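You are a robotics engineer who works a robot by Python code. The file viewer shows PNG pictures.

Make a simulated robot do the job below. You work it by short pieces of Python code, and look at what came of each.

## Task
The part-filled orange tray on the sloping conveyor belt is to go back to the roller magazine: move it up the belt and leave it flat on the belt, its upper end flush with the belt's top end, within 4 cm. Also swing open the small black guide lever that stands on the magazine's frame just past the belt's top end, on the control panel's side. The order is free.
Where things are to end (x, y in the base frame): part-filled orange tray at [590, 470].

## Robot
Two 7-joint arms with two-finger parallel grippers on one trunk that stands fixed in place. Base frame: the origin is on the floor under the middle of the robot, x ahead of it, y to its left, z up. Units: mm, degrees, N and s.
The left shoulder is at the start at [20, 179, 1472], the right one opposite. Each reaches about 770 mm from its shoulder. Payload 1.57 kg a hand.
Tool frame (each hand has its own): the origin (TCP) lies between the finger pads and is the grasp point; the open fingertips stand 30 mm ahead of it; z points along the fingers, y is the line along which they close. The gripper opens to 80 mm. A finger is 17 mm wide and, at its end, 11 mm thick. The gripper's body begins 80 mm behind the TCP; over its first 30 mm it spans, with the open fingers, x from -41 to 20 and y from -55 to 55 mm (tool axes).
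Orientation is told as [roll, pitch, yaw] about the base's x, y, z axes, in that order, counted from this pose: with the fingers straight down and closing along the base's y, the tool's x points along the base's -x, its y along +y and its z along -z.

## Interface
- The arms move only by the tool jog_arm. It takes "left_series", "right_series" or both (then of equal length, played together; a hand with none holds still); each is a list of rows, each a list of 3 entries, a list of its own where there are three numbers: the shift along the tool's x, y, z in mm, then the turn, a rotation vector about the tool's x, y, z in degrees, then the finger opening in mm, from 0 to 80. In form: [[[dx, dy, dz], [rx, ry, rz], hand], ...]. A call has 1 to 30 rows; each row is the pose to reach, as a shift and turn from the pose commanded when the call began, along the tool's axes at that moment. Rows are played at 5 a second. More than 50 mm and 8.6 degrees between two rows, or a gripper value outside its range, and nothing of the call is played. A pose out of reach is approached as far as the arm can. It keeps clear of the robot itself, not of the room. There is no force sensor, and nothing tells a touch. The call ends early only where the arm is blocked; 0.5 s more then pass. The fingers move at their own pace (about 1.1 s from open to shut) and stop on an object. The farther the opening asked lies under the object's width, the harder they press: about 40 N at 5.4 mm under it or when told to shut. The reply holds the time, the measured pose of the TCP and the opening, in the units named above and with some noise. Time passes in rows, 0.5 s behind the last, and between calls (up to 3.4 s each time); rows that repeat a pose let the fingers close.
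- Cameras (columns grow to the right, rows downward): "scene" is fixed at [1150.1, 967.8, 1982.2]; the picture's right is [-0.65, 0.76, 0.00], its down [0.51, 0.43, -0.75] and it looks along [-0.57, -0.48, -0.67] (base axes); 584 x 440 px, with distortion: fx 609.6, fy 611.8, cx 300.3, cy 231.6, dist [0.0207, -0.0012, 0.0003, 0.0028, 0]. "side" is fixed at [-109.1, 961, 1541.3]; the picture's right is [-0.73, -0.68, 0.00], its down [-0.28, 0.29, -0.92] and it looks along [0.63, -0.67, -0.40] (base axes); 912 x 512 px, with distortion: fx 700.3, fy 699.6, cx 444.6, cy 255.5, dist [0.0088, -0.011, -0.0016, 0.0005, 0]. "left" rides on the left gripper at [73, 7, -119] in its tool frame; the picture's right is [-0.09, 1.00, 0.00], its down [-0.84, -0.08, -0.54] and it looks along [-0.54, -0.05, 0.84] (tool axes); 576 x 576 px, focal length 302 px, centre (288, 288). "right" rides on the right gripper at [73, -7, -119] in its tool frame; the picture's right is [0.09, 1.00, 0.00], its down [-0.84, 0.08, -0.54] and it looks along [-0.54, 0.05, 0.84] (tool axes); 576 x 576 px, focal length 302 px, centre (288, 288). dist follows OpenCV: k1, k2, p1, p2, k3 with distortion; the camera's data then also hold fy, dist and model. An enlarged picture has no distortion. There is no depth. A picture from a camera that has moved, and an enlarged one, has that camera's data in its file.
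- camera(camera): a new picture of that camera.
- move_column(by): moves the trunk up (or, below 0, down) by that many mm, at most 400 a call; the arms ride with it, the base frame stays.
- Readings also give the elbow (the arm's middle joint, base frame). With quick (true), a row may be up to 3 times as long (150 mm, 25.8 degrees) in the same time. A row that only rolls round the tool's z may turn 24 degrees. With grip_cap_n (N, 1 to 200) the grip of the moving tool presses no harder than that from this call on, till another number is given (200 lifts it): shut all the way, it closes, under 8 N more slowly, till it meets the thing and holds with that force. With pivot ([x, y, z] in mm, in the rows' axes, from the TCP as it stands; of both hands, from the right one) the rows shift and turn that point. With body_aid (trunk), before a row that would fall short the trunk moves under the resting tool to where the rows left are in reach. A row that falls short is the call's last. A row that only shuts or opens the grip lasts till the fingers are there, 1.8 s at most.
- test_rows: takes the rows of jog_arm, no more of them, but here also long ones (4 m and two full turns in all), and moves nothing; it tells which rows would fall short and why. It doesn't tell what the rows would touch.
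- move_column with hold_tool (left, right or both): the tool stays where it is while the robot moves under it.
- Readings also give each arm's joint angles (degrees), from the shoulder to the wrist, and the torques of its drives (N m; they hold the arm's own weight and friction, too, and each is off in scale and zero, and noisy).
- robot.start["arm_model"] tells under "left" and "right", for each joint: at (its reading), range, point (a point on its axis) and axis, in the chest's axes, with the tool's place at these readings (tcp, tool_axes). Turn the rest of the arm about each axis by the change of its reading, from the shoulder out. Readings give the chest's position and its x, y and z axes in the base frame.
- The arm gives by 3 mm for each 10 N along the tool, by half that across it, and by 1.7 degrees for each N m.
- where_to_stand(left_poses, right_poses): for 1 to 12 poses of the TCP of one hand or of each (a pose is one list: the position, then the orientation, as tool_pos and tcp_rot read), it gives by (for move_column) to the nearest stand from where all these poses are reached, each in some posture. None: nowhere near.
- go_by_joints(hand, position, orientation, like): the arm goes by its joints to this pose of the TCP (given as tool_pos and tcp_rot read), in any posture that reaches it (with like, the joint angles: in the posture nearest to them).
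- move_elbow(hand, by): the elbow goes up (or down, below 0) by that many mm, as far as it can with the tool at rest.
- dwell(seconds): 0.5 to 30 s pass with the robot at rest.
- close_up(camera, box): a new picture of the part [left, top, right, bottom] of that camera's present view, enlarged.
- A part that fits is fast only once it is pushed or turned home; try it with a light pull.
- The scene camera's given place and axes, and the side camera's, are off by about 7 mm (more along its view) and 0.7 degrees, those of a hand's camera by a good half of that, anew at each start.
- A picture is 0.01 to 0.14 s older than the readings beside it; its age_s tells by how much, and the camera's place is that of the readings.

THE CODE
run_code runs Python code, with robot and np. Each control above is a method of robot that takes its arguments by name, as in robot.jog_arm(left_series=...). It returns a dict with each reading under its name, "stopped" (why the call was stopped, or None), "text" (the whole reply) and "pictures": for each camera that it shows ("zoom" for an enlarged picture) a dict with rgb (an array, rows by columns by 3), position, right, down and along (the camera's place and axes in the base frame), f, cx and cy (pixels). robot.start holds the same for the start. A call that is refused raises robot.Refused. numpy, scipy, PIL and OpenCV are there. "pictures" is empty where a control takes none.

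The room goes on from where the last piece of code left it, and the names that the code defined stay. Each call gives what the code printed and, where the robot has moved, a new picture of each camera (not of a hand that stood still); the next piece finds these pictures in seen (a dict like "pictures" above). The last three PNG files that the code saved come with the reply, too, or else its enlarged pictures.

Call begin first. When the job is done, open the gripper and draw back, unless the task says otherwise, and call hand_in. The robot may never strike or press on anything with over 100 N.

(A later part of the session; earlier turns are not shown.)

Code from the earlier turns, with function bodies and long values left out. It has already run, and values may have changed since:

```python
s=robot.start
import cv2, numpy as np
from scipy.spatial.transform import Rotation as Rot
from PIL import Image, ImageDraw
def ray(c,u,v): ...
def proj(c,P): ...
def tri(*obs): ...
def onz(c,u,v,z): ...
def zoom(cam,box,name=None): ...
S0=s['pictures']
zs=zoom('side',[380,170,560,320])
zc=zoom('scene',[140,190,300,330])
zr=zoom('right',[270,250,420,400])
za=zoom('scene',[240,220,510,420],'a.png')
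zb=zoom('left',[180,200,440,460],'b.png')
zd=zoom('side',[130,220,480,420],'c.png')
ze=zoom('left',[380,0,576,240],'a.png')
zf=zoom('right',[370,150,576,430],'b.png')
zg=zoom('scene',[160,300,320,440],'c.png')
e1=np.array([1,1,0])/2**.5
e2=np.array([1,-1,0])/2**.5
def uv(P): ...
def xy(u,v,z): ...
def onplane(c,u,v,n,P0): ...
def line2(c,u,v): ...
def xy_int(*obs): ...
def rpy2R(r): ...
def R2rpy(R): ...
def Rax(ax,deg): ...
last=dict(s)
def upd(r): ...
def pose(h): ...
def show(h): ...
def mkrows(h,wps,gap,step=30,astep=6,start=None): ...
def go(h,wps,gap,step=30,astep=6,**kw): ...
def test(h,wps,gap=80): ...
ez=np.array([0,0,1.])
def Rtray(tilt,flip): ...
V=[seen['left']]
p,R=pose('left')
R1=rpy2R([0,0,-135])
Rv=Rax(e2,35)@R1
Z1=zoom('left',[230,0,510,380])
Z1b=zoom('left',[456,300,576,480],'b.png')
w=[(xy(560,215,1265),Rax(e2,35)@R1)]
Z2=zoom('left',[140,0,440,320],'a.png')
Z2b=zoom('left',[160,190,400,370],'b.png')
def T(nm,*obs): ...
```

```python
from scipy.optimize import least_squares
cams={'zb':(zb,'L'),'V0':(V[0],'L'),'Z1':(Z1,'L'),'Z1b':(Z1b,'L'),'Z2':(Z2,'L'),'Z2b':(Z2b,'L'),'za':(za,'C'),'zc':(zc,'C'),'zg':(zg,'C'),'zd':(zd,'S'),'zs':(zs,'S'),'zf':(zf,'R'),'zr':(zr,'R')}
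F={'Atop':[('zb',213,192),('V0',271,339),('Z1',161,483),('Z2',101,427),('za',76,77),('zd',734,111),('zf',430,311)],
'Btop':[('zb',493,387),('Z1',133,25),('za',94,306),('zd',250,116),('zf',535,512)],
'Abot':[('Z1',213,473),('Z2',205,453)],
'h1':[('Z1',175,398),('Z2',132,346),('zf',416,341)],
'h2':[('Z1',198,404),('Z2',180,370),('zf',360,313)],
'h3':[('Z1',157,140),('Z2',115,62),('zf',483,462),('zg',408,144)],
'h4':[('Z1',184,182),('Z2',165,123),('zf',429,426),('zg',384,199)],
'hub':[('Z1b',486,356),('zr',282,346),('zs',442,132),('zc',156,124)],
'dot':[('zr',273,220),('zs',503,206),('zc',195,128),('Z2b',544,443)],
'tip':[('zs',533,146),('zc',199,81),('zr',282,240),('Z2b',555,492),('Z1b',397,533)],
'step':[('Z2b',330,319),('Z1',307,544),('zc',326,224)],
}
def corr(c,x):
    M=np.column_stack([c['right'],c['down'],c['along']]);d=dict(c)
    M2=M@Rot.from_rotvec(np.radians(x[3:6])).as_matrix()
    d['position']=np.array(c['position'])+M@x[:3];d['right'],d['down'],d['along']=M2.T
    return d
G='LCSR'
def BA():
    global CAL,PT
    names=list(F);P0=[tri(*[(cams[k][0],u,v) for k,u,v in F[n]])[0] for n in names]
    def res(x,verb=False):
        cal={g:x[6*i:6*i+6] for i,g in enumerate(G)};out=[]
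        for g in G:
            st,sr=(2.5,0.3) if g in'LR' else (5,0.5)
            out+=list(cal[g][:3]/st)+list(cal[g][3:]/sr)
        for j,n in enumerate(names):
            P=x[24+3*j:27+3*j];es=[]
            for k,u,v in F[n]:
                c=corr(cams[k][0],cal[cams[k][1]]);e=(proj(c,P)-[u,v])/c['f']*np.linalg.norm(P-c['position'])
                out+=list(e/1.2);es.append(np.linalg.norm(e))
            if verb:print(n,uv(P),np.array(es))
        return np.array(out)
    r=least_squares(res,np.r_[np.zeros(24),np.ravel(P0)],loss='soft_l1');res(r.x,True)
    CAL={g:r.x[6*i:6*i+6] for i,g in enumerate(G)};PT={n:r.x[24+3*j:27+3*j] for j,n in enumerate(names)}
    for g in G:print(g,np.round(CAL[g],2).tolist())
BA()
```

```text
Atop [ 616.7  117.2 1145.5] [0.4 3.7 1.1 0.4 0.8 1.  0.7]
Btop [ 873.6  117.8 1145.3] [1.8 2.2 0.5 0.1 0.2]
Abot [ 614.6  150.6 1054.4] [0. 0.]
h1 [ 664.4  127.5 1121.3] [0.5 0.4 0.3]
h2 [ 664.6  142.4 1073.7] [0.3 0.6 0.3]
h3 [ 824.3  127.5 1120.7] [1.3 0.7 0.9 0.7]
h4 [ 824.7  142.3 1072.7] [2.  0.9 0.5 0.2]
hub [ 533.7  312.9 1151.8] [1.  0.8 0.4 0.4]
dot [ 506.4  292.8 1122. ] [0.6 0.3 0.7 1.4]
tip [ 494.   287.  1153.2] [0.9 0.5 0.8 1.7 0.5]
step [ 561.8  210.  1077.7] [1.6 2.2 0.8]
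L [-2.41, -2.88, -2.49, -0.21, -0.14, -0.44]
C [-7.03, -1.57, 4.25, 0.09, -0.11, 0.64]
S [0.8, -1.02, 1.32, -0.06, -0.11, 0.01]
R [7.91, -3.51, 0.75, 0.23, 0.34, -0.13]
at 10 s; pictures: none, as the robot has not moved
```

```python
cL=lambda c:corr(c,CAL['L']); cC=lambda c:corr(c,CAL['C']); cS=lambda c:corr(c,CAL['S']); cR=lambda c:corr(c,CAL['R'])
C=onplane(cL(ze),365,36,e1,PT['Atop']);D=onplane(cC(za),535,357,e1,PT['Btop']);print(uv(C),uv(D))
for a,b in((C,PT['Atop']),(D,PT['Btop'])):
    d=uv(b-a);print('slope',np.degrees(np.arctan2(d[2],d[1])),np.linalg.norm(d))
sl=np.radians(17.3);eup=e2*np.cos(sl)+ez*np.sin(sl); en=-e2*np.sin(sl)+ez*np.cos(sl)
for c,px in((Z2b,(459,299)),(Z2,(382,300)),(Z2,(360,30)),(Z1,(386,430)),(Z1,(360,100))):
    P=onplane(cL(c),*px,en,PT['Abot']-en*12);print('end',uv(P),(P-PT['Abot'])@eup)
P=onplane(cL(Z2b),424,305,en,PT['Abot']-en*12);print('axle',uv(P),(P-PT['Abot'])@eup)
am=s['arm_model']['left']
def fk(q,chest):
    T_R=np.eye(3);T_p=np.zeros(3);pts=[]
    for i in range(7):
        a=np.array(am['axis'][i]);p=np.array(am['point'][i]);pts.append(T_R@p+T_p+chest)
        Ri=Rax(a,q[i]-am['at'][i]);T_p=T_p+T_R@(p-Ri@p);T_R=T_R@Ri
    return np.array(pts),T_R@np.array(am['tcp'])+T_p+chest,T_R@np.array(am['tool_axes']).T
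pts,tcp,Rt=fk(last['left_joint angles'],np.array(last['chest position']));print(np.array([uv(p) for p in pts]),tcp,R2rpy(Rt))
print('post faces',[uv(onplane(cS(S0['side']),*px,e2,xy(0,290,0))) for px in((556,100),(566,100),(586,100))])
```

```text
[ 616.7 -252.8 1023.3] [ 873.6 -252.5 1027.5]
slope 18.285108033898105 389.6864521049428
slope 17.66021690668686 388.57210670198185
end [ 565.9  269.9 1079. ] 121.23610956840753
end [ 695.6  269.7 1078.9] 121.01559527295574
end [ 865.9  268.7 1078.6] 119.90498933177402
end [ 637.1  267.5 1078.2] 118.69129410450074
end [ 865.7  268.6 1078.6] 119.83290887314442
axle [ 564.5  254.7 1074.2] 105.2179124381902
[[  94.   -64.3 1373.1]
 [ 140.7 -111.  1373.1]
 [ 219.3  -99.4 1409.6]
 [ 401.9  -45.1 1487.3]
 [ 431.5   40.2 1479.9]
 [ 440.3  217.9 1438. ]
 [ 471.7  217.8 1392.9]] [ 550.1  242.3 1265.7] [  -0.1   34.8 -135.1]
post faces [array([ 403. ,  290. , 1330.6]), array([ 388. ,  290. , 1330.5]), array([ 358. ,  290. , 1330.2])]
at 10 s; pictures: none, as the robot has not moved
```

```python
sl=np.radians(18);eup=e2*np.cos(sl)+ez*np.sin(sl); en=-e2*np.sin(sl)+ez*np.cos(sl)
rim=PT['Atop']-eup*3
for u in (700,715,730):
    Pg=rim+e1*(u-uv(rim)[0])-en*10;Rg=Rtray(45,1)
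    print(u,uv(Pg),R2rpy(Rg))
    test('left',[(Pg+en*70,Rg),(Pg,Rg),(Pg+eup*60,Rg),(Pg+eup*120,Rg),(Pg+eup*120+en*60,Rg)],40)
```

```text
700 [ 700.   117.4 1135.1] [  24.7   42.3 -117.8]
left hand would fall short: row 4, 5 (row 4: joint 1, 2 at its end (1 is at the shoulder); short by 61.0 mm and 0.0 degrees; another posture of the arm reaches the last pose; with body_aid the robot looks for a place from which the rows are in reach)
715 [ 715.   117.4 1135.1] [  24.7   42.3 -117.8]
left hand would fall short: row 3, 4, 5 (row 3: joint 1, 2 at its end (1 is at the shoulder); short by 20.0 mm and 0.0 degrees; another posture of the arm reaches the last pose; with body_aid the robot looks for a place from which the rows are in reach)
730 [ 730.   117.4 1135.1] [  24.7   42.3 -117.8]
left hand would fall short: row 3, 4, 5 (row 3: joint 1, 2 at its end (1 is at the shoulder); short by 41.0 mm and 0.0 degrees; another posture of the arm reaches the last pose; with body_aid the robot looks for a place from which the rows are in reach)
at 10 s; pictures: scene, side
```

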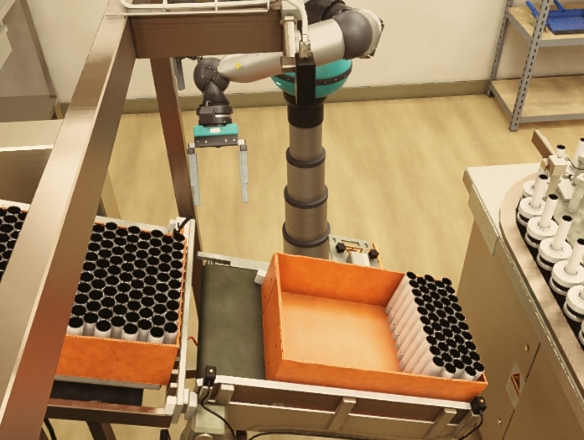

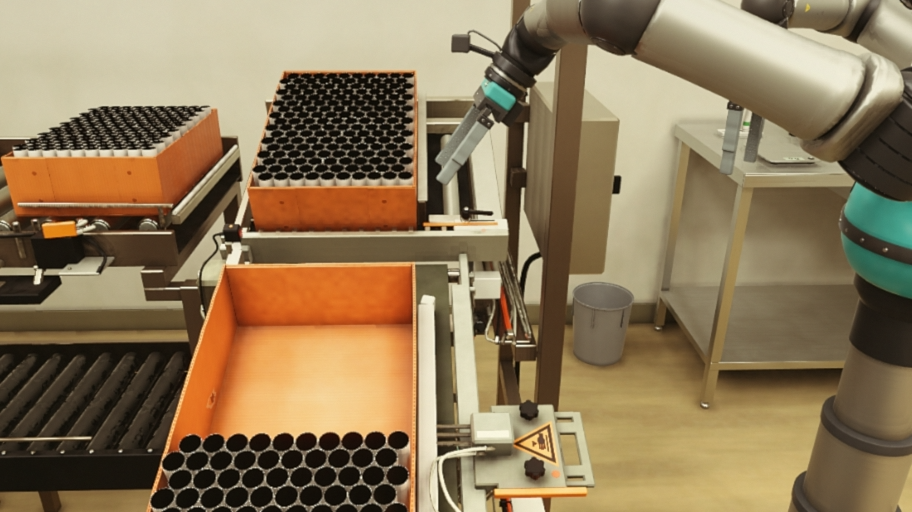

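```python
rng=np.array(am['range'])
def ik(P,R,q0,chest,w=0.02):
    def res(q):
        _,t,Rt=fk(q,chest)
        return np.r_[t-P,np.degrees(Rot.from_matrix(Rt@R.T).as_rotvec())*3,w*(q-q0)]
    r=least_squares(res,np.clip(q0,rng[:,0]+3.1,rng[:,1]-3.1),bounds=(rng[:,0]+3,rng[:,1]-3));return r.x,np.linalg.norm(r.fun[:6])
ch=np.array(last['chest position'])
Pg=rim+e1*(710-uv(rim)[0])-en*10
rs=np.random.RandomState(0)
for i in range(14):
    q0=np.array([90,20,rs.uniform(-140,140),60,rs.uniform(-160,160),rs.uniform(-100,100),rs.uniform(-160,160)])
    q,e=ik(Pg+eup*120,Rg,q0,ch)
    if e<1: print(q,fk(q,ch)[0][3],round(e,2))
print('free poses')
Pf=np.array([400,400,1300.])
for i in range(14):
    q0=np.array([70,60,rs.uniform(-140,140),90,rs.uniform(-160,160),rs.uniform(-100,100),rs.uniform(-160,160)])
    q,e=ik(Pf,Rg,q0,ch)
    if e<1: print(q,fk(q,ch)[0][3],round(e,2))
```

```text
[ 70.7 -14.8  62.3  57.5 125.9  50.6  14. ] [ 297.1  127.7 1290.3] 0.02
[105.6  -6.5 144.   57.4  49.6  12.5  16.9] [ 307.6  161.4 1429.3] 0.09
[  63.6   30.3  -44.1   57.5   20.7  -66.2 -109.9] [ 264.1  308.  1275.2] 0.03
[105.6  -6.5 144.   57.5  49.8  12.5  16.7] [ 307.6  161.4 1429.4] 0.03
[  70.7   34.8  -62.4   57.5   31.3  -62.7 -101.8] [ 264.6  323.6 1301.8] 0.03
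[ 69.  -13.8  58.1  57.5 128.6  52.3  15.6] [ 295.6  131.6 1283.4] 0.04
[  57.4   21.7  -21.5   57.5    5.8  -68.8 -121.6] [ 266.4  275.8 1247.4] 0.02
[  55.6   15.1   -8.    57.5   -4.1  -68.9 -129.4] [ 269.6  250.2 1236.8] 0.01
[  78.3   36.9  -79.3   57.5 -139.7   58.6   84.7] [ 266.4  330.8 1327.8] 0.05
[ 105.6   -6.5  144.    57.5 -130.2  -12.5 -163.3] [ 307.6  161.3 1429.3] 0.06
free poses
[  25.2   52.1   13.5  129.2   36.  -112.  -118.5] [ 120.   411.7 1227.6] 0.02
[  7.3 125.2 -12.8 129.2  62.8 -48.7 -69.5] [  27.6  419.5 1538.1] 0.06
[  25.2   52.1   13.5  129.2 -144.   112.    61.5] [ 119.9  411.8 1227.6] 0.04
[150.5 -11.9 134.  129.2 120.8  31.7 -84.9] [ 180.3  137.6 1615.1] 0.03
[  25.2   52.1   13.5  129.2   36.  -112.  -118.5] [ 120.   411.7 1227.6] 0.04
[ 67.3  91.8 -52.2 129.2  56.8 -80.9 -89.7] [  40.   469.7 1384. ] 0.04
[  25.2   52.1   13.5  129.2   36.  -112.  -118.5] [ 120.   411.7 1227.6] 0.03
[  60.2  -11.2   45.3  129.2  -36.  -112.   158.7] [ 282.1  141.2 1246.3] 0.04
[ 93.8  91.4 -78.2 129.2  56.5 -81.6 -90.2] [  41.   469.8 1380.3] 0.01
[  25.2   52.1   13.5  129.2 -144.   112.    61.4] [ 119.9  411.7 1227.5] 0.07
[   6.3   83.    13.4  129.2 -126.1   87.9   85.5] [  51.5  467.8 1347.4] 0.03
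[  77.    91.6  -61.6  129.2 -123.3   81.2   90.1] [  40.4  469.8 1382.5] 0.04
at 10 s; pictures: none, as the robot has not moved
```

```python
Pf=xy(540,20,1290)
w=[(Pf,Rg)]
test('left',w)
r=go('left',w,80)
ch=np.array(last['chest position']);qa=np.array(last['left_joint angles'])
qb,e=ik(Pf,Rg,np.array([75,70,-65,110,50,-75,-90.]),ch);print(qb,e)
for t in np.linspace(0,1,9):
    pts,tcp,Rt=fk(qa+(qb-qa)*t,ch);print(round(t,2),'elbow',pts[3],'wrist',uv(pts[5]),'tcp',uv(tcp))
```

```text
every row is in reach
left pos [ 395.7  368.5 1288.8] uv [ 540.4   19.2 1288.8] rpy [25.1, 42.4, -117.7] gap 79.7 
  q [-31.8, 92.1, 44.4, 134.3, 54.2, -83.4, -81.7] tau [5.2, 8.58, 4.37, -1.3, -0.52, 0.07, 0.04] elbow [53.0, 467.0, 1389.3] chest [1.0, -1.5, 1373.3] stopped None
[ 77.   88.1 -62.9 134.1  54.  -85.8 -83.4] 0.004361243987855647
0.0 elbow [  54.2  468.  1388.5] wrist [ 391.1  -26.3 1429.4] tcp [ 540.    20.4 1288.9]
0.12 elbow [  51.1  468.4 1387.3] wrist [ 392.1  -29.3 1429.7] tcp [ 541.6   15.5 1289.2]
0.25 elbow [  49.   468.7 1385.3] wrist [ 393.   -31.5 1429.7] tcp [ 542.5   12.2 1288.8]
0.38 elbow [  48.   468.9 1382.8] wrist [ 393.6  -32.8 1429.4] tcp [ 542.9   10.4 1288.2]
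0.5 elbow [  48.3  468.9 1380.4] wrist [ 393.8  -33.1 1429.1] tcp [ 542.7   10.4 1287.6]
0.62 elbow [  49.6  468.8 1378.4] wrist [ 393.7  -32.3 1429. ] tcp [ 542.2   11.7 1287.2]
0.75 elbow [  51.8  468.6 1377.2] wrist [ 393.3  -30.7 1429.3] tcp [ 541.4   14.1 1287.4]
0.88 elbow [  54.6  468.3 1377.1] wrist [ 392.5  -28.4 1430. ] tcp [ 540.7   17.1 1288.3]
1.0 elbow [  57.6  467.9 1378.1] wrist [ 391.5  -25.9 1431.2] tcp [ 540.   20. 1290.]
at 12 s; pictures: scene, left, side
```

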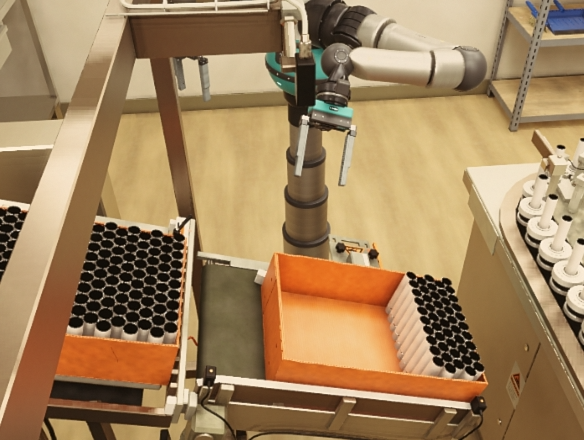

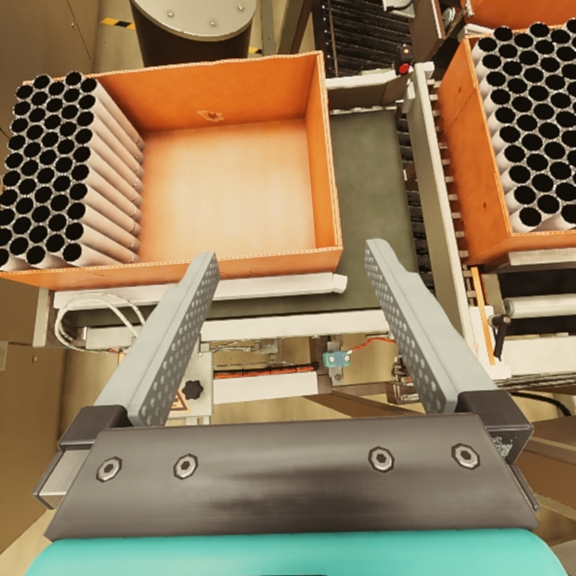

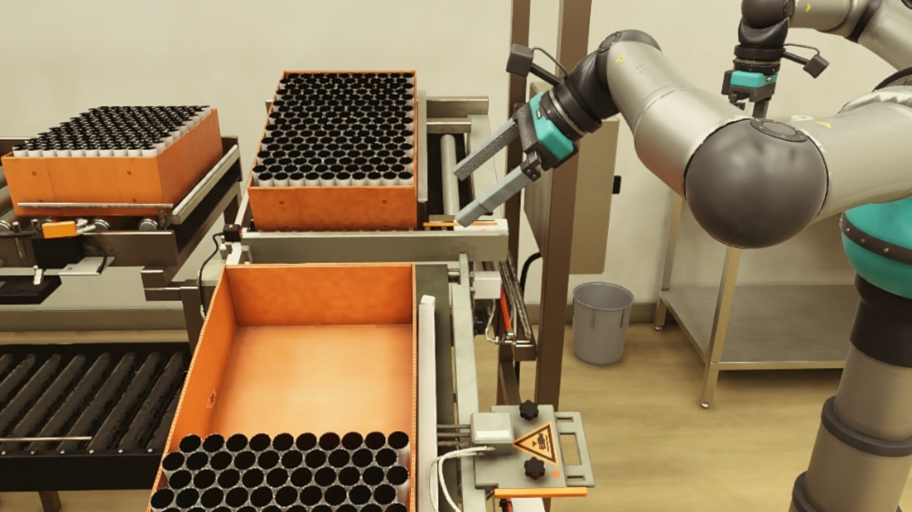

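```python
V.append(seen['left'])
r=upd(robot.go_by_joints(hand='left',position=Pf.tolist(),orientation=R2rpy(Rg).tolist(),like=qb.tolist()));show('left')
for u in (710,725,740):
    Pg=rim+e1*(u-uv(rim)[0])-en*10
    print(u)
    test('left',[(Pg+en*70,Rg),(Pg,Rg),(Pg+eup*60,Rg),(Pg+eup*125,Rg),(Pg+eup*125-Rg[:,2]*70,Rg)],40)
```

```text
left pos [ 395.3  367.3 1289. ] uv [ 539.2   19.8 1289. ] rpy [24.5, 42.1, -117.9] gap 79.7 
  q [-67.0, 92.3, 81.7, 133.7, 55.3, -85.8, -82.9] tau [6.02, 3.74, 4.82, -0.78, -0.49, 0.18, 0.04] elbow [55.8, 466.3, 1379.2] chest [2.2, -0.6, 1368.7] stopped None
710
left hand would fall short: row 3, 4, 5 (row 3: joint 1, 2 at its end (1 is at the shoulder); short by 11.0 mm and 0.0 degrees; another posture of the arm reaches the last pose; with body_aid the robot looks for a place from which the rows are in reach)
725
left hand would fall short: row 3, 4, 5 (row 3: joint 1, 2 at its end (1 is at the shoulder); short by 31.0 mm and 0.0 degrees; another posture of the arm reaches the last pose; with body_aid the robot looks for a place from which the rows are in reach)
740
left hand would fall short: row 3, 4, 5 (row 3: joint 1, 2 at its end (1 is at the shoulder); short by 62.0 mm and 0.0 degrees; another posture of the arm reaches the last pose; with body_aid the robot looks for a place from which the rows are in reach)
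at 17 s; pictures: scene, side
```

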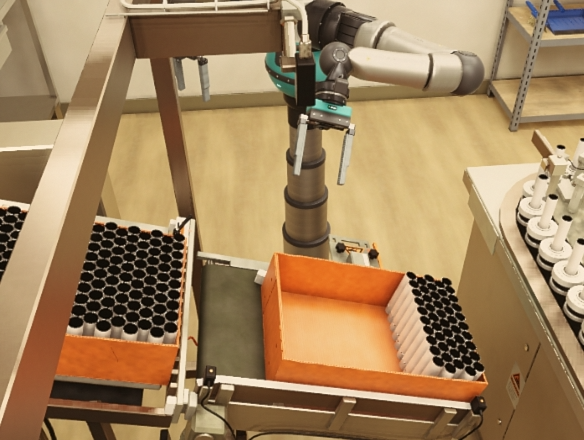

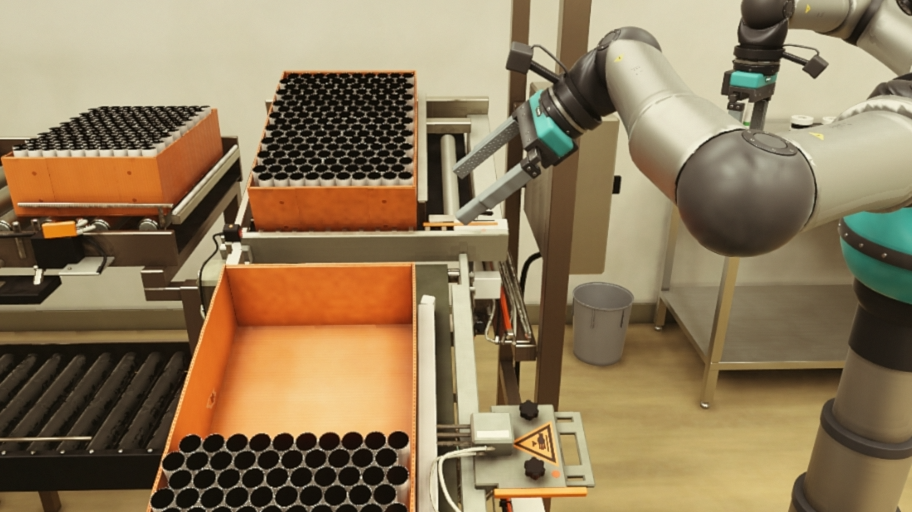

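```python
ch=np.array(last['chest position']);qa=np.array(last['left_joint angles'])
Pf2=xy(630,70,1280)
qb,e=ik(Pf2,Rg,np.array([80,55,-65,100,45,-75,-90.]),ch);print(qb,e)
for t in np.linspace(0,1,9):
    pts,tcp,Rt=fk(qa+(qb-qa)*t,ch);print(round(t,2),'elbow',pts[3],'wrist',uv(pts[5]),'tcp',uv(tcp))
```

```text
[ 78.2  73.9 -65.6 109.7  49.3 -80.2 -93.6] 0.002884057346481155
0.0 elbow [  60.2  468.4 1380.4] wrist [ 393.  -24. 1432.] tcp [ 541.2   21.3 1290.3]
0.12 elbow [  49.6  469.8 1375.7] wrist [ 410.6  -36.2 1431.1] tcp [ 561.     0.6 1289.1]
0.25 elbow [  43.6  470.4 1365.6] wrist [ 427.4  -46.3 1426.6] tcp [ 576.8  -14.  1282.6]
0.38 elbow [  44.6  469.9 1352.7] wrist [ 442.5  -50.9 1419.4] tcp [ 589.2  -18.9 1272.5]
0.5 elbow [  53.1  468.2 1340.6] wrist [ 455.6  -47.7 1411.7] tcp [ 598.7  -12.3 1262.1]
0.62 elbow [  68.4  465.2 1332.8] wrist [ 466.1  -36.  1406.1] tcp [ 606.3    4.4 1255.1]
0.75 elbow [  88.3  461.3 1332.2] wrist [ 473.7  -17.8 1405.1] tcp [ 613.1   27.4 1254.7]
0.88 elbow [ 109.4  456.5 1340.7] wrist [ 478.5    3.8 1410.1] tcp [ 620.4   51.2 1262.7]
1.0 elbow [ 127.8  451.3 1358.6] wrist [ 481.5   24.1 1421.2] tcp [ 630.   70. 1280.]
at 17 s; pictures: none, as the robot has not moved
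```

```python
r=upd(robot.go_by_joints(hand='left',position=Pf2.tolist(),orientation=R2rpy(Rg).tolist(),like=qb.tolist()));show('left');print(r['text'][:300])
for u in (710,725,740):
    Pg=rim+e1*(u-uv(rim)[0])-en*10
    print(u)
    test('left',[(Pg+en*70,Rg),(Pg,Rg),(Pg+eup*60,Rg),(Pg+eup*125,Rg),(Pg+eup*125-Rg[:,2]*70,Rg)],40)
```

```text
left pos [ 494.7  397.1 1279.1] uv [ 630.6   69.  1279.1] rpy [24.7, 41.9, -117.8] gap 79.7 
  q [74.5, 73.1, -61.9, 109.2, 48.6, -80.4, -94.1] tau [9.41, 2.74, 5.66, 0.0, -0.38, 0.23, -0.06] elbow [126.3, 451.6, 1355.2] chest [-1.0, 0.3, 1372.9] stopped None
time: 21.8
left_tool_pos: [494.7, 397.1, 1279.1]
left_tcp_rot: [24.7, 41.9, -117.8]
left_finger_gap: 79.7
left_joint angles: [74.5, 73.1, -61.9, 109.2, 48.6, -80.4, -94.1]
left_joint torques: [9.41, 2.74, 5.66, 0.0, -0.38, 0.23, -0.06]
left_elbow: [126.3, 451.6, 1355.2]
right_tool_pos: [281.4, -128.
710
every row is in reach
725
every row is in reach
740
every row is in reach
at 22 s; pictures: scene, left, side
```

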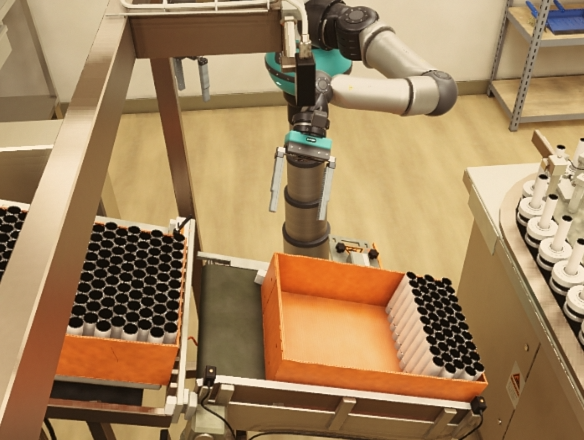

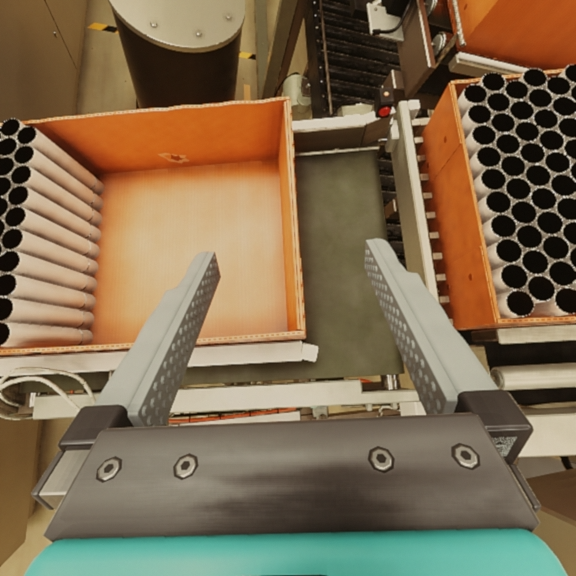

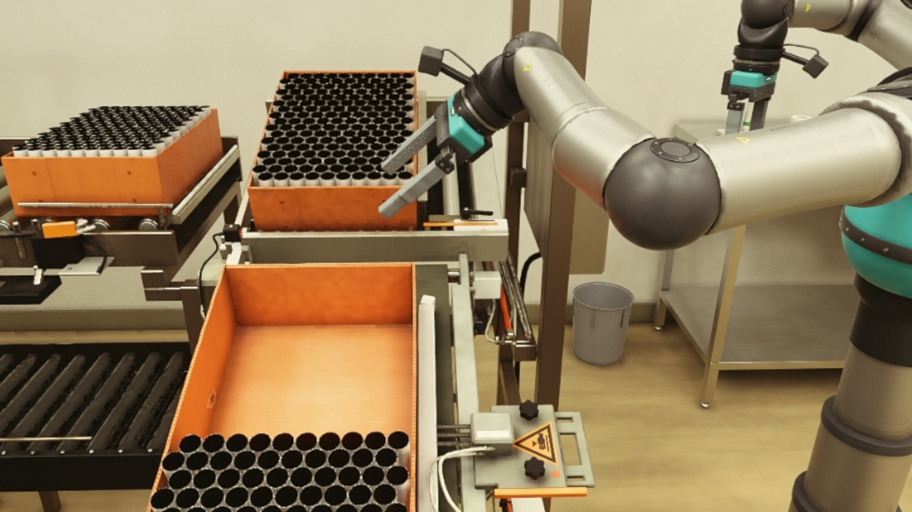

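```python
V.append(seen['left'])
Z3=zoom('left',[260,60,440,240],'a.png')
Pg=rim+e1*(728-uv(rim)[0])-en*10
r=go('left',[(Pg+en*50,Rg)],44,step=20)
r=upd(robot.dwell(seconds=0.5))
Z4=zoom('left',[200,150,400,350],'b.png')
print(proj(cL(Z4),PT['Atop']),proj(cL(Z4),PT['Btop']),proj(cL(Z4),Pg+en*10))
```

```text
left pos [ 587.2  441.9 1184.2] uv [ 727.7  102.7 1184.2] rpy [25.0, 42.3, -117.7] gap 43.9 
  q [68.0, 59.2, -65.8, 77.8, 41.7, -59.5, -102.0] tau [11.51, 4.51, 5.35, 1.12, -0.45, 0.26, 0.06] elbow [186.7, 415.7, 1317.8] chest [-1.1, 0.3, 1372.8] stopped None
[ 328.2 1032. ] [ 250.4 -146.9] [273.5 435.3]
at 24 s; pictures: scene, left, side, a.png, b.png
```

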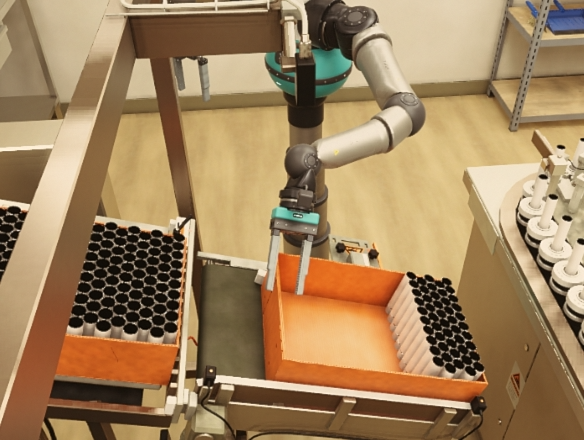

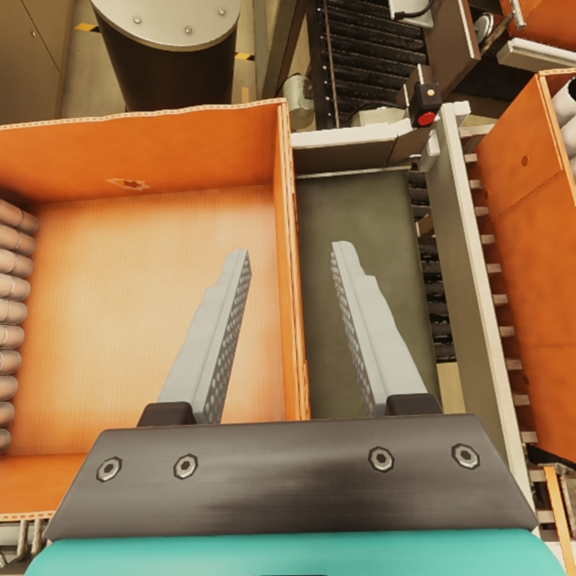

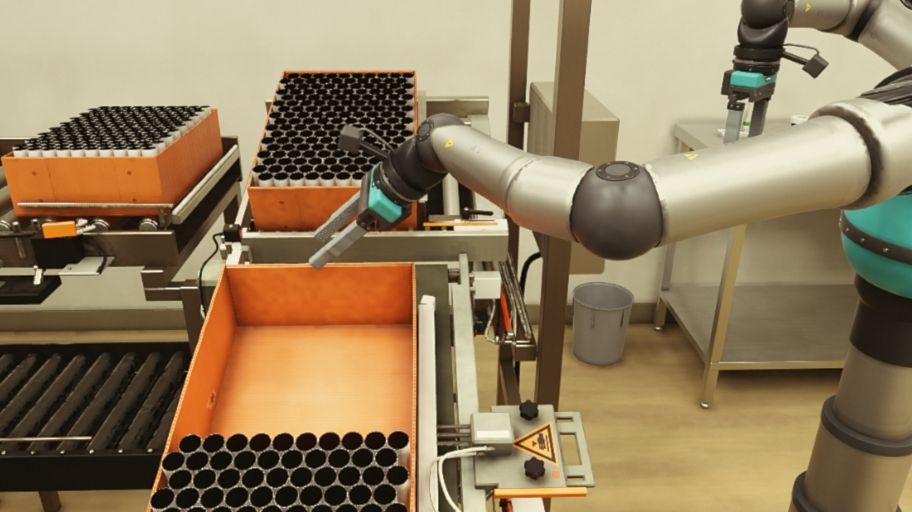

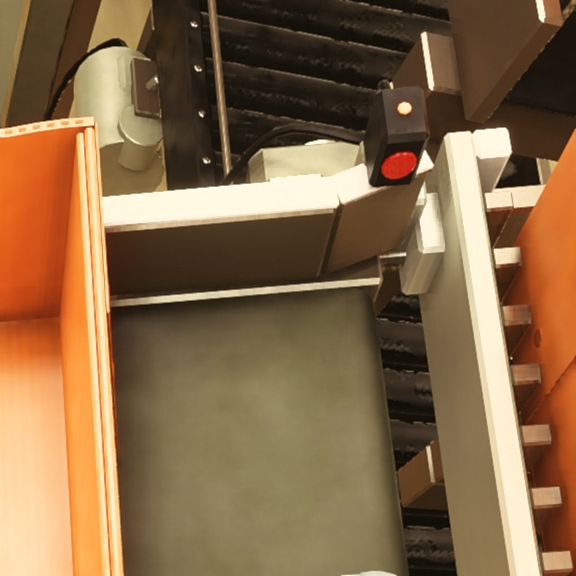

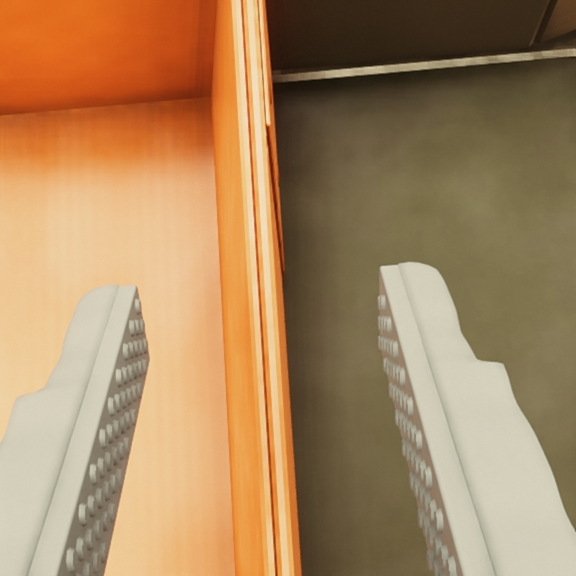

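```python
V.append(seen['left'])
T('lens',(cL(Z3),399,165),(cL(V[-1]),426,118),(cL(zb),373,466),(cL(V[3]),405,68))
T('led',(cL(Z3),404,107),(cL(V[-1]),431,93),(cC(zg),200,224),(cS(zd),266,16))
T('rail kink',(cL(Z3),337,207),(cL(V[-1]),397,137),(cL(Z1),313,38))
r=go('left',[(Pg,Rg)],44,step=12)
```

```text
lens uv [ 880.5  239.  1141.8] xy [ 791.6  453.5 1141.8] err [0.7 1.7 0.3 2.2]
led uv [ 892.4  234.9 1155. ] xy [ 797.1  464.9 1155. ] err [1.1 1.6 1.2 1.4]
rail kink uv [ 883.2  228.5 1113.3] xy [ 786.1  462.9 1113.3] err [0.8 0.4 0.6]
left pos [ 598.4  430.4 1135. ] uv [ 727.5  118.8 1135. ] rpy [25.1, 42.3, -117.6] gap 43.9 
  q [63.8, 54.6, -67.0, 72.3, 37.1, -54.2, -98.4] tau [11.99, 5.09, 4.66, 0.83, -0.33, 0.33, -0.04] elbow [192.8, 399.2, 1297.2] chest [-1.0, 0.3, 1372.8] stopped None
at 26 s; pictures: scene, left, side
```

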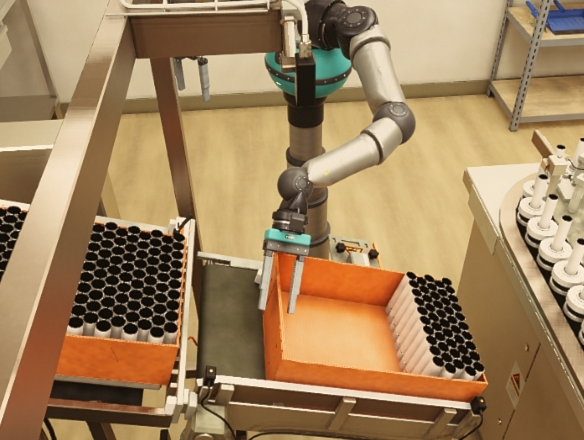

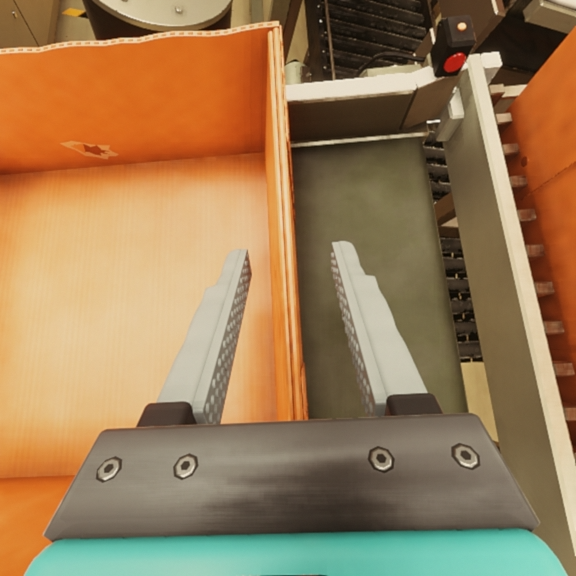

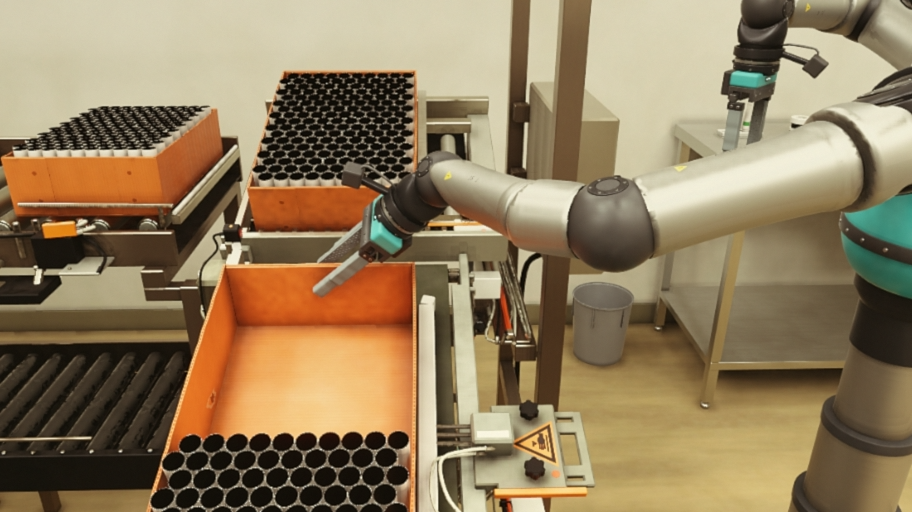

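```python
Z0=[[0,0,0],[0,0,0]]
r=upd(robot.jog_arm(left_series=[Z0+[0]]*3,grip_cap_n=30));show('left')
Pa,Ra=pose('left')
def slide(d,steps,gap=0):
    R=Rg; dl=R.T@eup
    return [[(dl*d*(3*t*t-2*t**3)).round(2).tolist(),[0,0,0],gap] for t in np.linspace(0,1,steps+1)[1:]]
r=upd(robot.jog_arm(left_series=slide(25,10)));show('left')
print((pose('left')[0]-Pa)@np.column_stack([e1,eup,en]))
```

```text
left pos [ 597.3  432.1 1133.7] uv [ 727.9  116.8 1133.7] rpy [24.0, 42.4, -118.2] gap 10.3 
  q [64.0, 54.5, -67.2, 72.1, 37.1, -54.9, -98.8] tau [14.35, 2.39, 5.67, 2.07, -0.2, 1.24, 0.14] elbow [194.6, 401.0, 1296.5] chest [-1.2, 0.6, 1372.8] stopped None
left pos [ 615.6  416.1 1144.2] uv [ 729.5  141.1 1144.2] rpy [23.9, 42.3, -118.4] gap 10.2 
  q [67.1, 50.8, -69.0, 68.8, 37.6, -56.0, -99.2] tau [15.24, 1.95, 6.09, 2.42, -0.33, 1.43, 0.23] elbow [212.2, 389.4, 1300.7] chest [-0.8, 0.8, 1375.4] stopped None
[ 1.6 26.3  2.5]
at 30 s; pictures: scene, left, side
```

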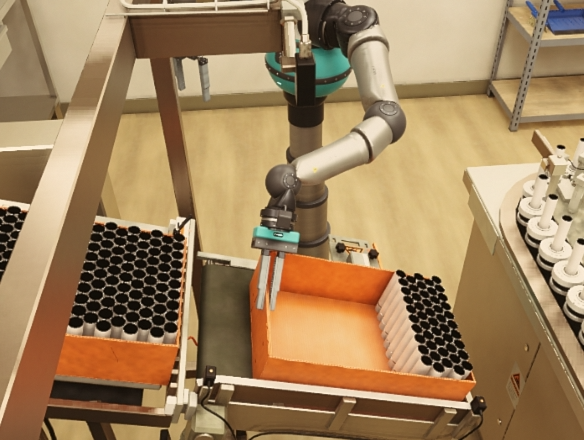

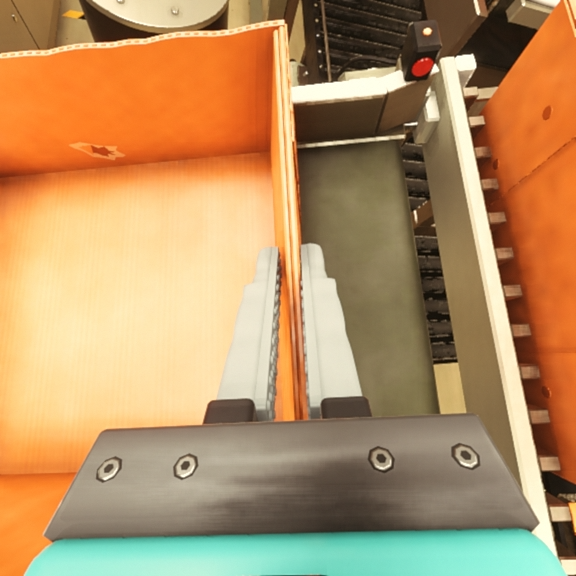

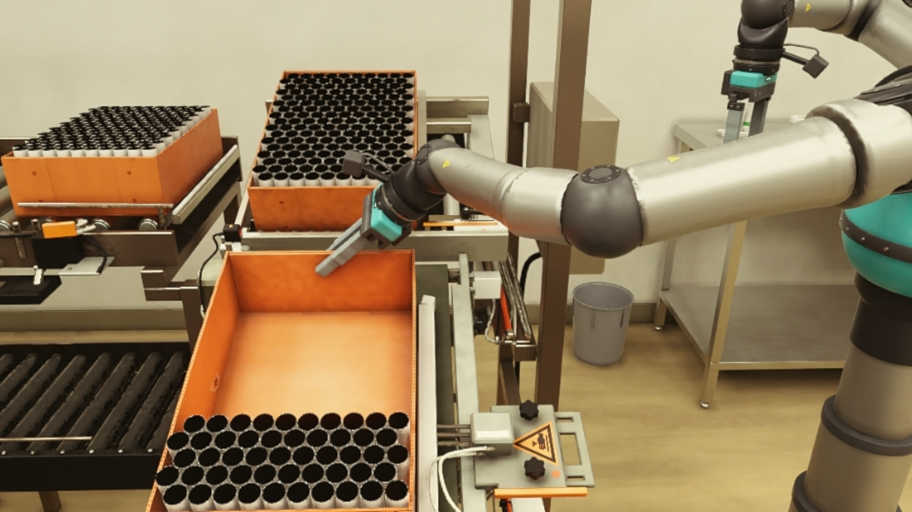

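```python
r=upd(robot.jog_arm(left_series=slide(60,18)));show('left')
print((pose('left')[0]-Pa)@np.column_stack([e1,eup,en]))
```

```text
left pos [ 654.3  375.5 1159.5] uv [ 728.2  197.1 1159.5] rpy [23.9, 42.5, -118.2] gap 10.2 
  q [72.1, 39.8, -69.1, 57.4, 36.8, -57.8, -101.7] tau [16.63, 0.78, 5.17, 3.08, -0.31, 1.55, 0.29] elbow [253.5, 344.0, 1306.8] chest [-0.8, 0.7, 1375.4] stopped None
[ 0.3 84.4 -0.3]
at 34 s; pictures: scene, left, side
```

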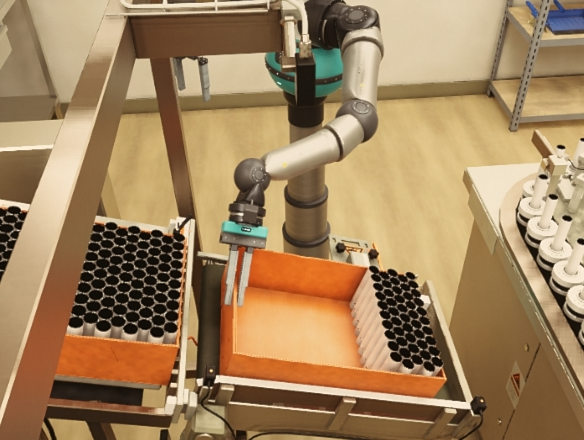

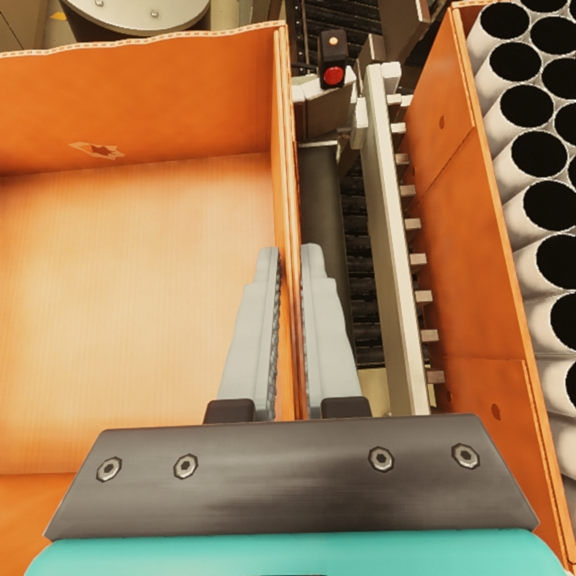

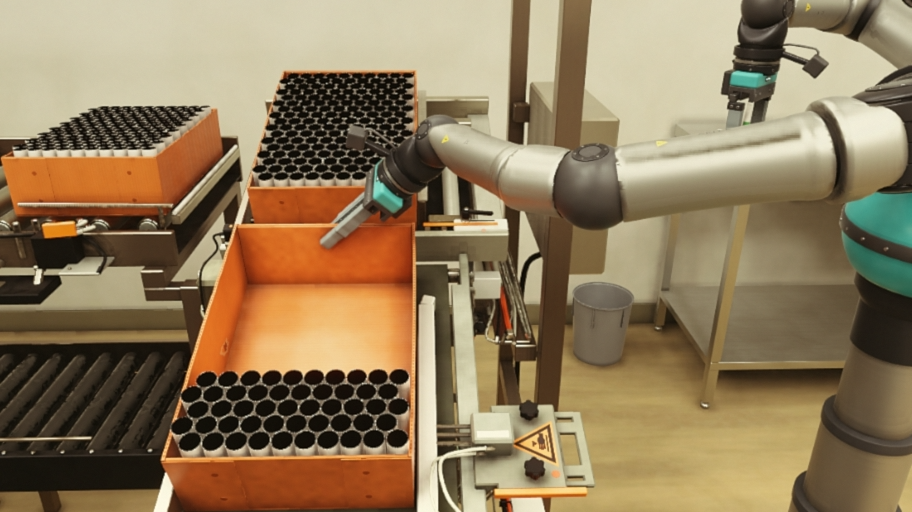

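```python
r=upd(robot.jog_arm(left_series=slide(34,14)));show('left')
print((pose('left')[0]-Pa)@np.column_stack([e1,eup,en]))
zz=zoom('scene',[160,220,320,420],'a.png')
```

```text
left pos [ 678.9  353.1 1171.6] uv [ 729.7  230.4 1171.6] rpy [23.9, 42.4, -118.3] gap 10.2 
  q [75.2, 32.6, -69.1, 48.1, 36.9, -57.2, -104.3] tau [18.21, -0.59, 4.21, 2.79, -0.14, 1.46, 0.38] elbow [274.9, 312.9, 1315.9] chest [-0.8, 0.8, 1375.4] stopped None
[  1.8 119.7   1. ]
at 37 s; pictures: scene, left, side, a.png
```

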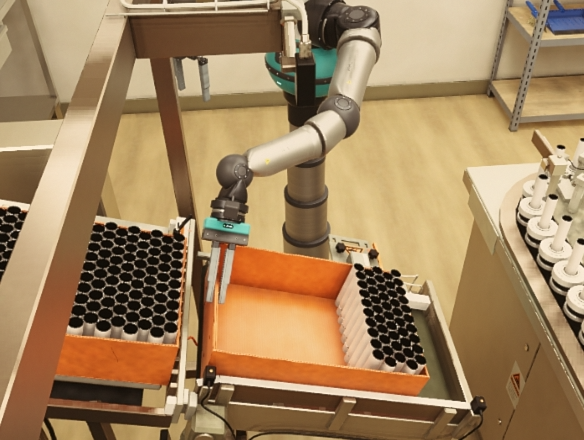

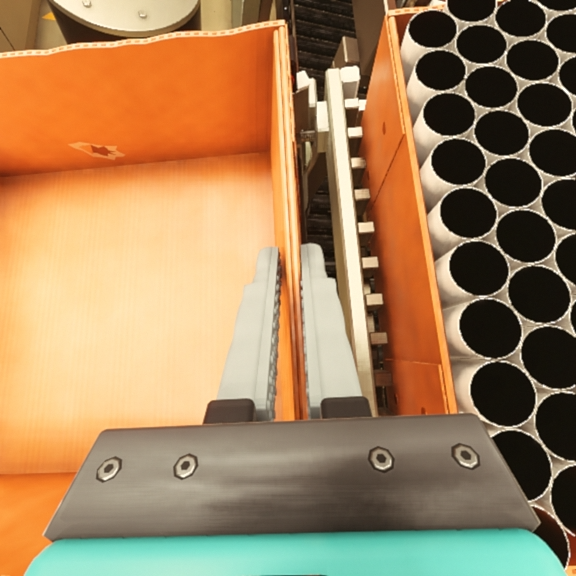

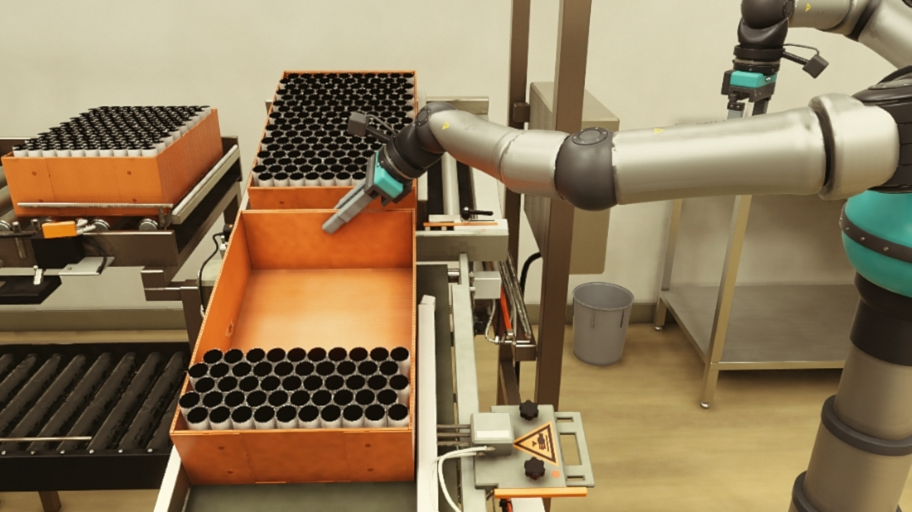

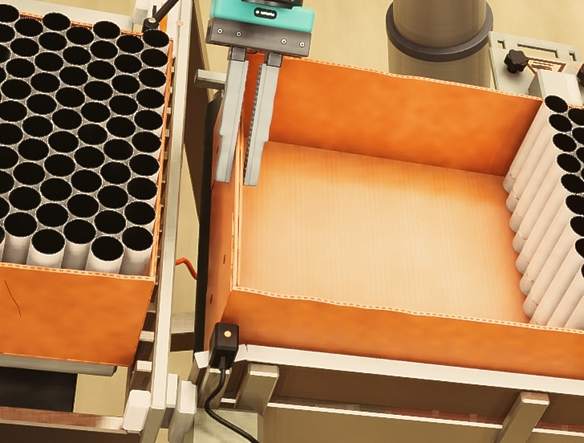

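```python
r=upd(robot.jog_arm(left_series=[Z0+[28]]*3));show('left')
a=robot.camera(camera='side')['pictures']['side']['rgb'].astype(int)
r=upd(robot.dwell(seconds=4))
b=robot.camera(camera='side')['pictures']['side']['rgb'].astype(int)
def shift(a,b,box):
    l,t,rr,bb=box;g=lambda x:x[t:bb,l:rr].mean(2).astype(np.float32)
    return cv2.phaseCorrelate(g(a),g(b))
print(shift(a,b,(180,340,410,470)))
```

```text
left pos [ 678.8  351.8 1172.7] uv [ 728.7  231.2 1172.7] rpy [25.1, 42.3, -117.6] gap 28.3 
  q [75.1, 32.8, -68.9, 48.3, 36.9, -56.7, -103.8] tau [15.18, 1.99, 3.26, 1.53, -0.33, 0.3, -0.03] elbow [270.4, 312.7, 1320.2] chest [-0.7, 0.3, 1375.4] stopped None
((-0.00035148484860769713, 0.511575133006275), 0.9961644133815059)
at 42 s; pictures: scene, left, side
```

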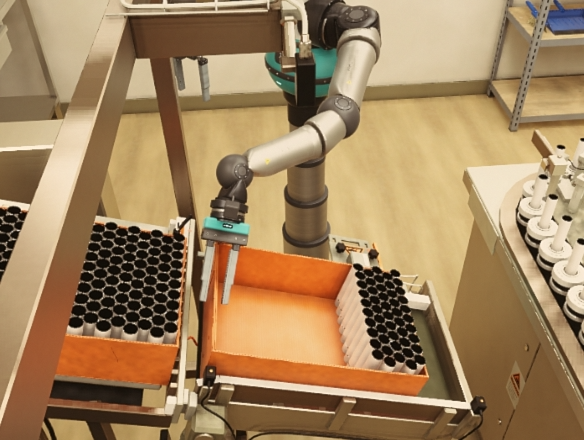

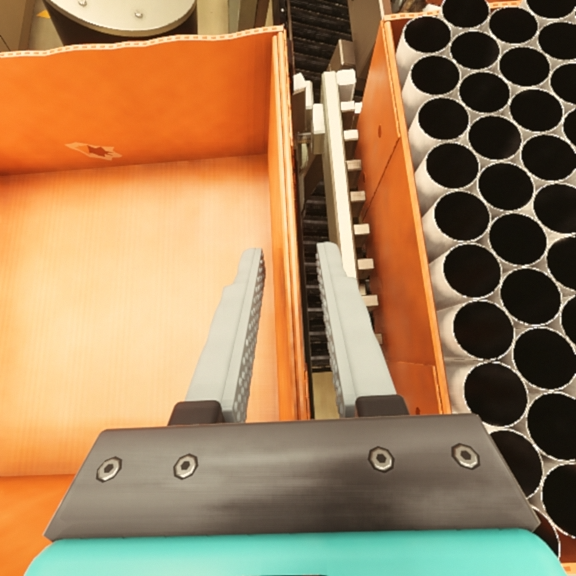

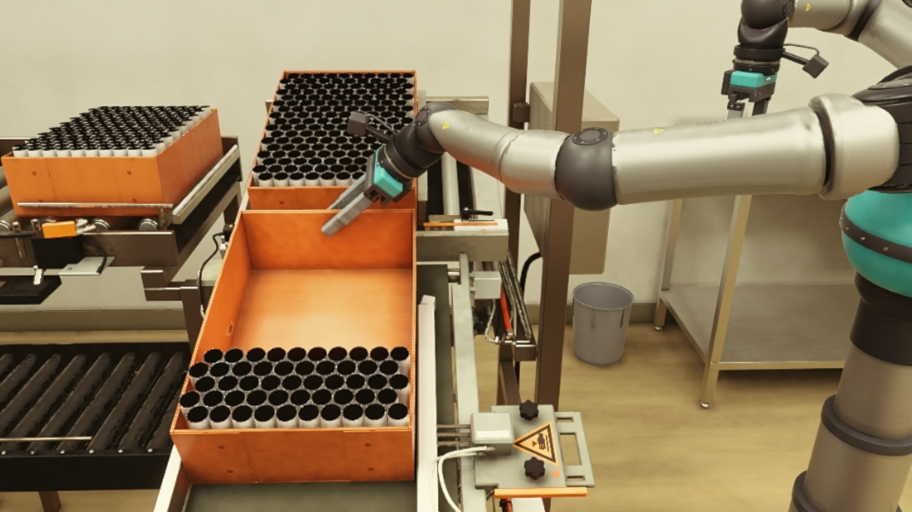

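```python
Simg=b
p,R=pose('left')
p1=p-Rg[:,2]*40+en*35
r=go('left',[(p1,Rg)],28,step=12)
def Rlean(lean_v,lean_u,xdir):
    z=np.array([0,0,-1.])+np.tan(np.radians(lean_v))*e2+np.tan(np.radians(lean_u))*e1; z/=np.linalg.norm(z)
    x=np.array(xdir,float);x-=z*(x@z);x/=np.linalg.norm(x)
    return np.column_stack([x,np.cross(z,x),z])
Rl=Rlean(25,10,e1)
Pl=xy(520,270,1235)
ch=np.array(last['chest position']);qa=np.array(last['left_joint angles'])
for P in (Pl,xy(510,275,1166),xy(490,300,1166),xy(520,350,1166),xy(540,350,1166)):
    q,e=ik(P,Rl,qa,ch);pts=fk(q,ch)[0];print(q,round(e,1),uv(pts[3]),uv(pts[5]))
test('left',[(xy(600,215,1260),Rg),(Pl,Rl),(xy(510,275,1166),Rl),(xy(490,300,1166),Rl),(xy(520,350,1166),Rl)])
```

```text
left pos [ 644.1  346.2 1232.2] uv [ 700.2  210.6 1232.2] rpy [25.0, 42.2, -117.5] gap 28.3 
  q [77.5, 41.8, -67.1, 68.1, 38.0, -69.7, -100.5] tau [14.99, 0.91, 4.08, 1.15, -0.46, 0.23, -0.08] elbow [251.1, 356.1, 1334.4] chest [-0.7, 0.3, 1375.4] stopped None
[ 76.   39.6 -57.6  82.8  69.7 -85.4 -96.5] 0.0 [ 425.8  -64.8 1332.1] [ 486.8  182.4 1422.9]
[ 68.7  40.1 -60.7  84.9  65.7 -77.3 -94.4] 0.0 [ 420.7  -71.8 1301.7] [ 476.8  187.4 1353.9]
[ 69.4  35.6 -61.4  83.9  63.3 -78.3 -91.2] 0.0 [ 415.8  -49.2 1299.5] [ 456.8  212.4 1353.9]
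[  73.1   23.3  -59.2   61.    61.4  -76.  -102.2] 0.0 [ 396.6   11.6 1308.6] [ 486.8  262.4 1353.9]
[  74.2   21.5  -57.8   53.8   61.7  -74.9 -107.7] 0.0 [ 393.5   20.2 1314. ] [ 506.8  262.4 1353.9]
every row is in reach
at 44 s; pictures: scene, left, side
```

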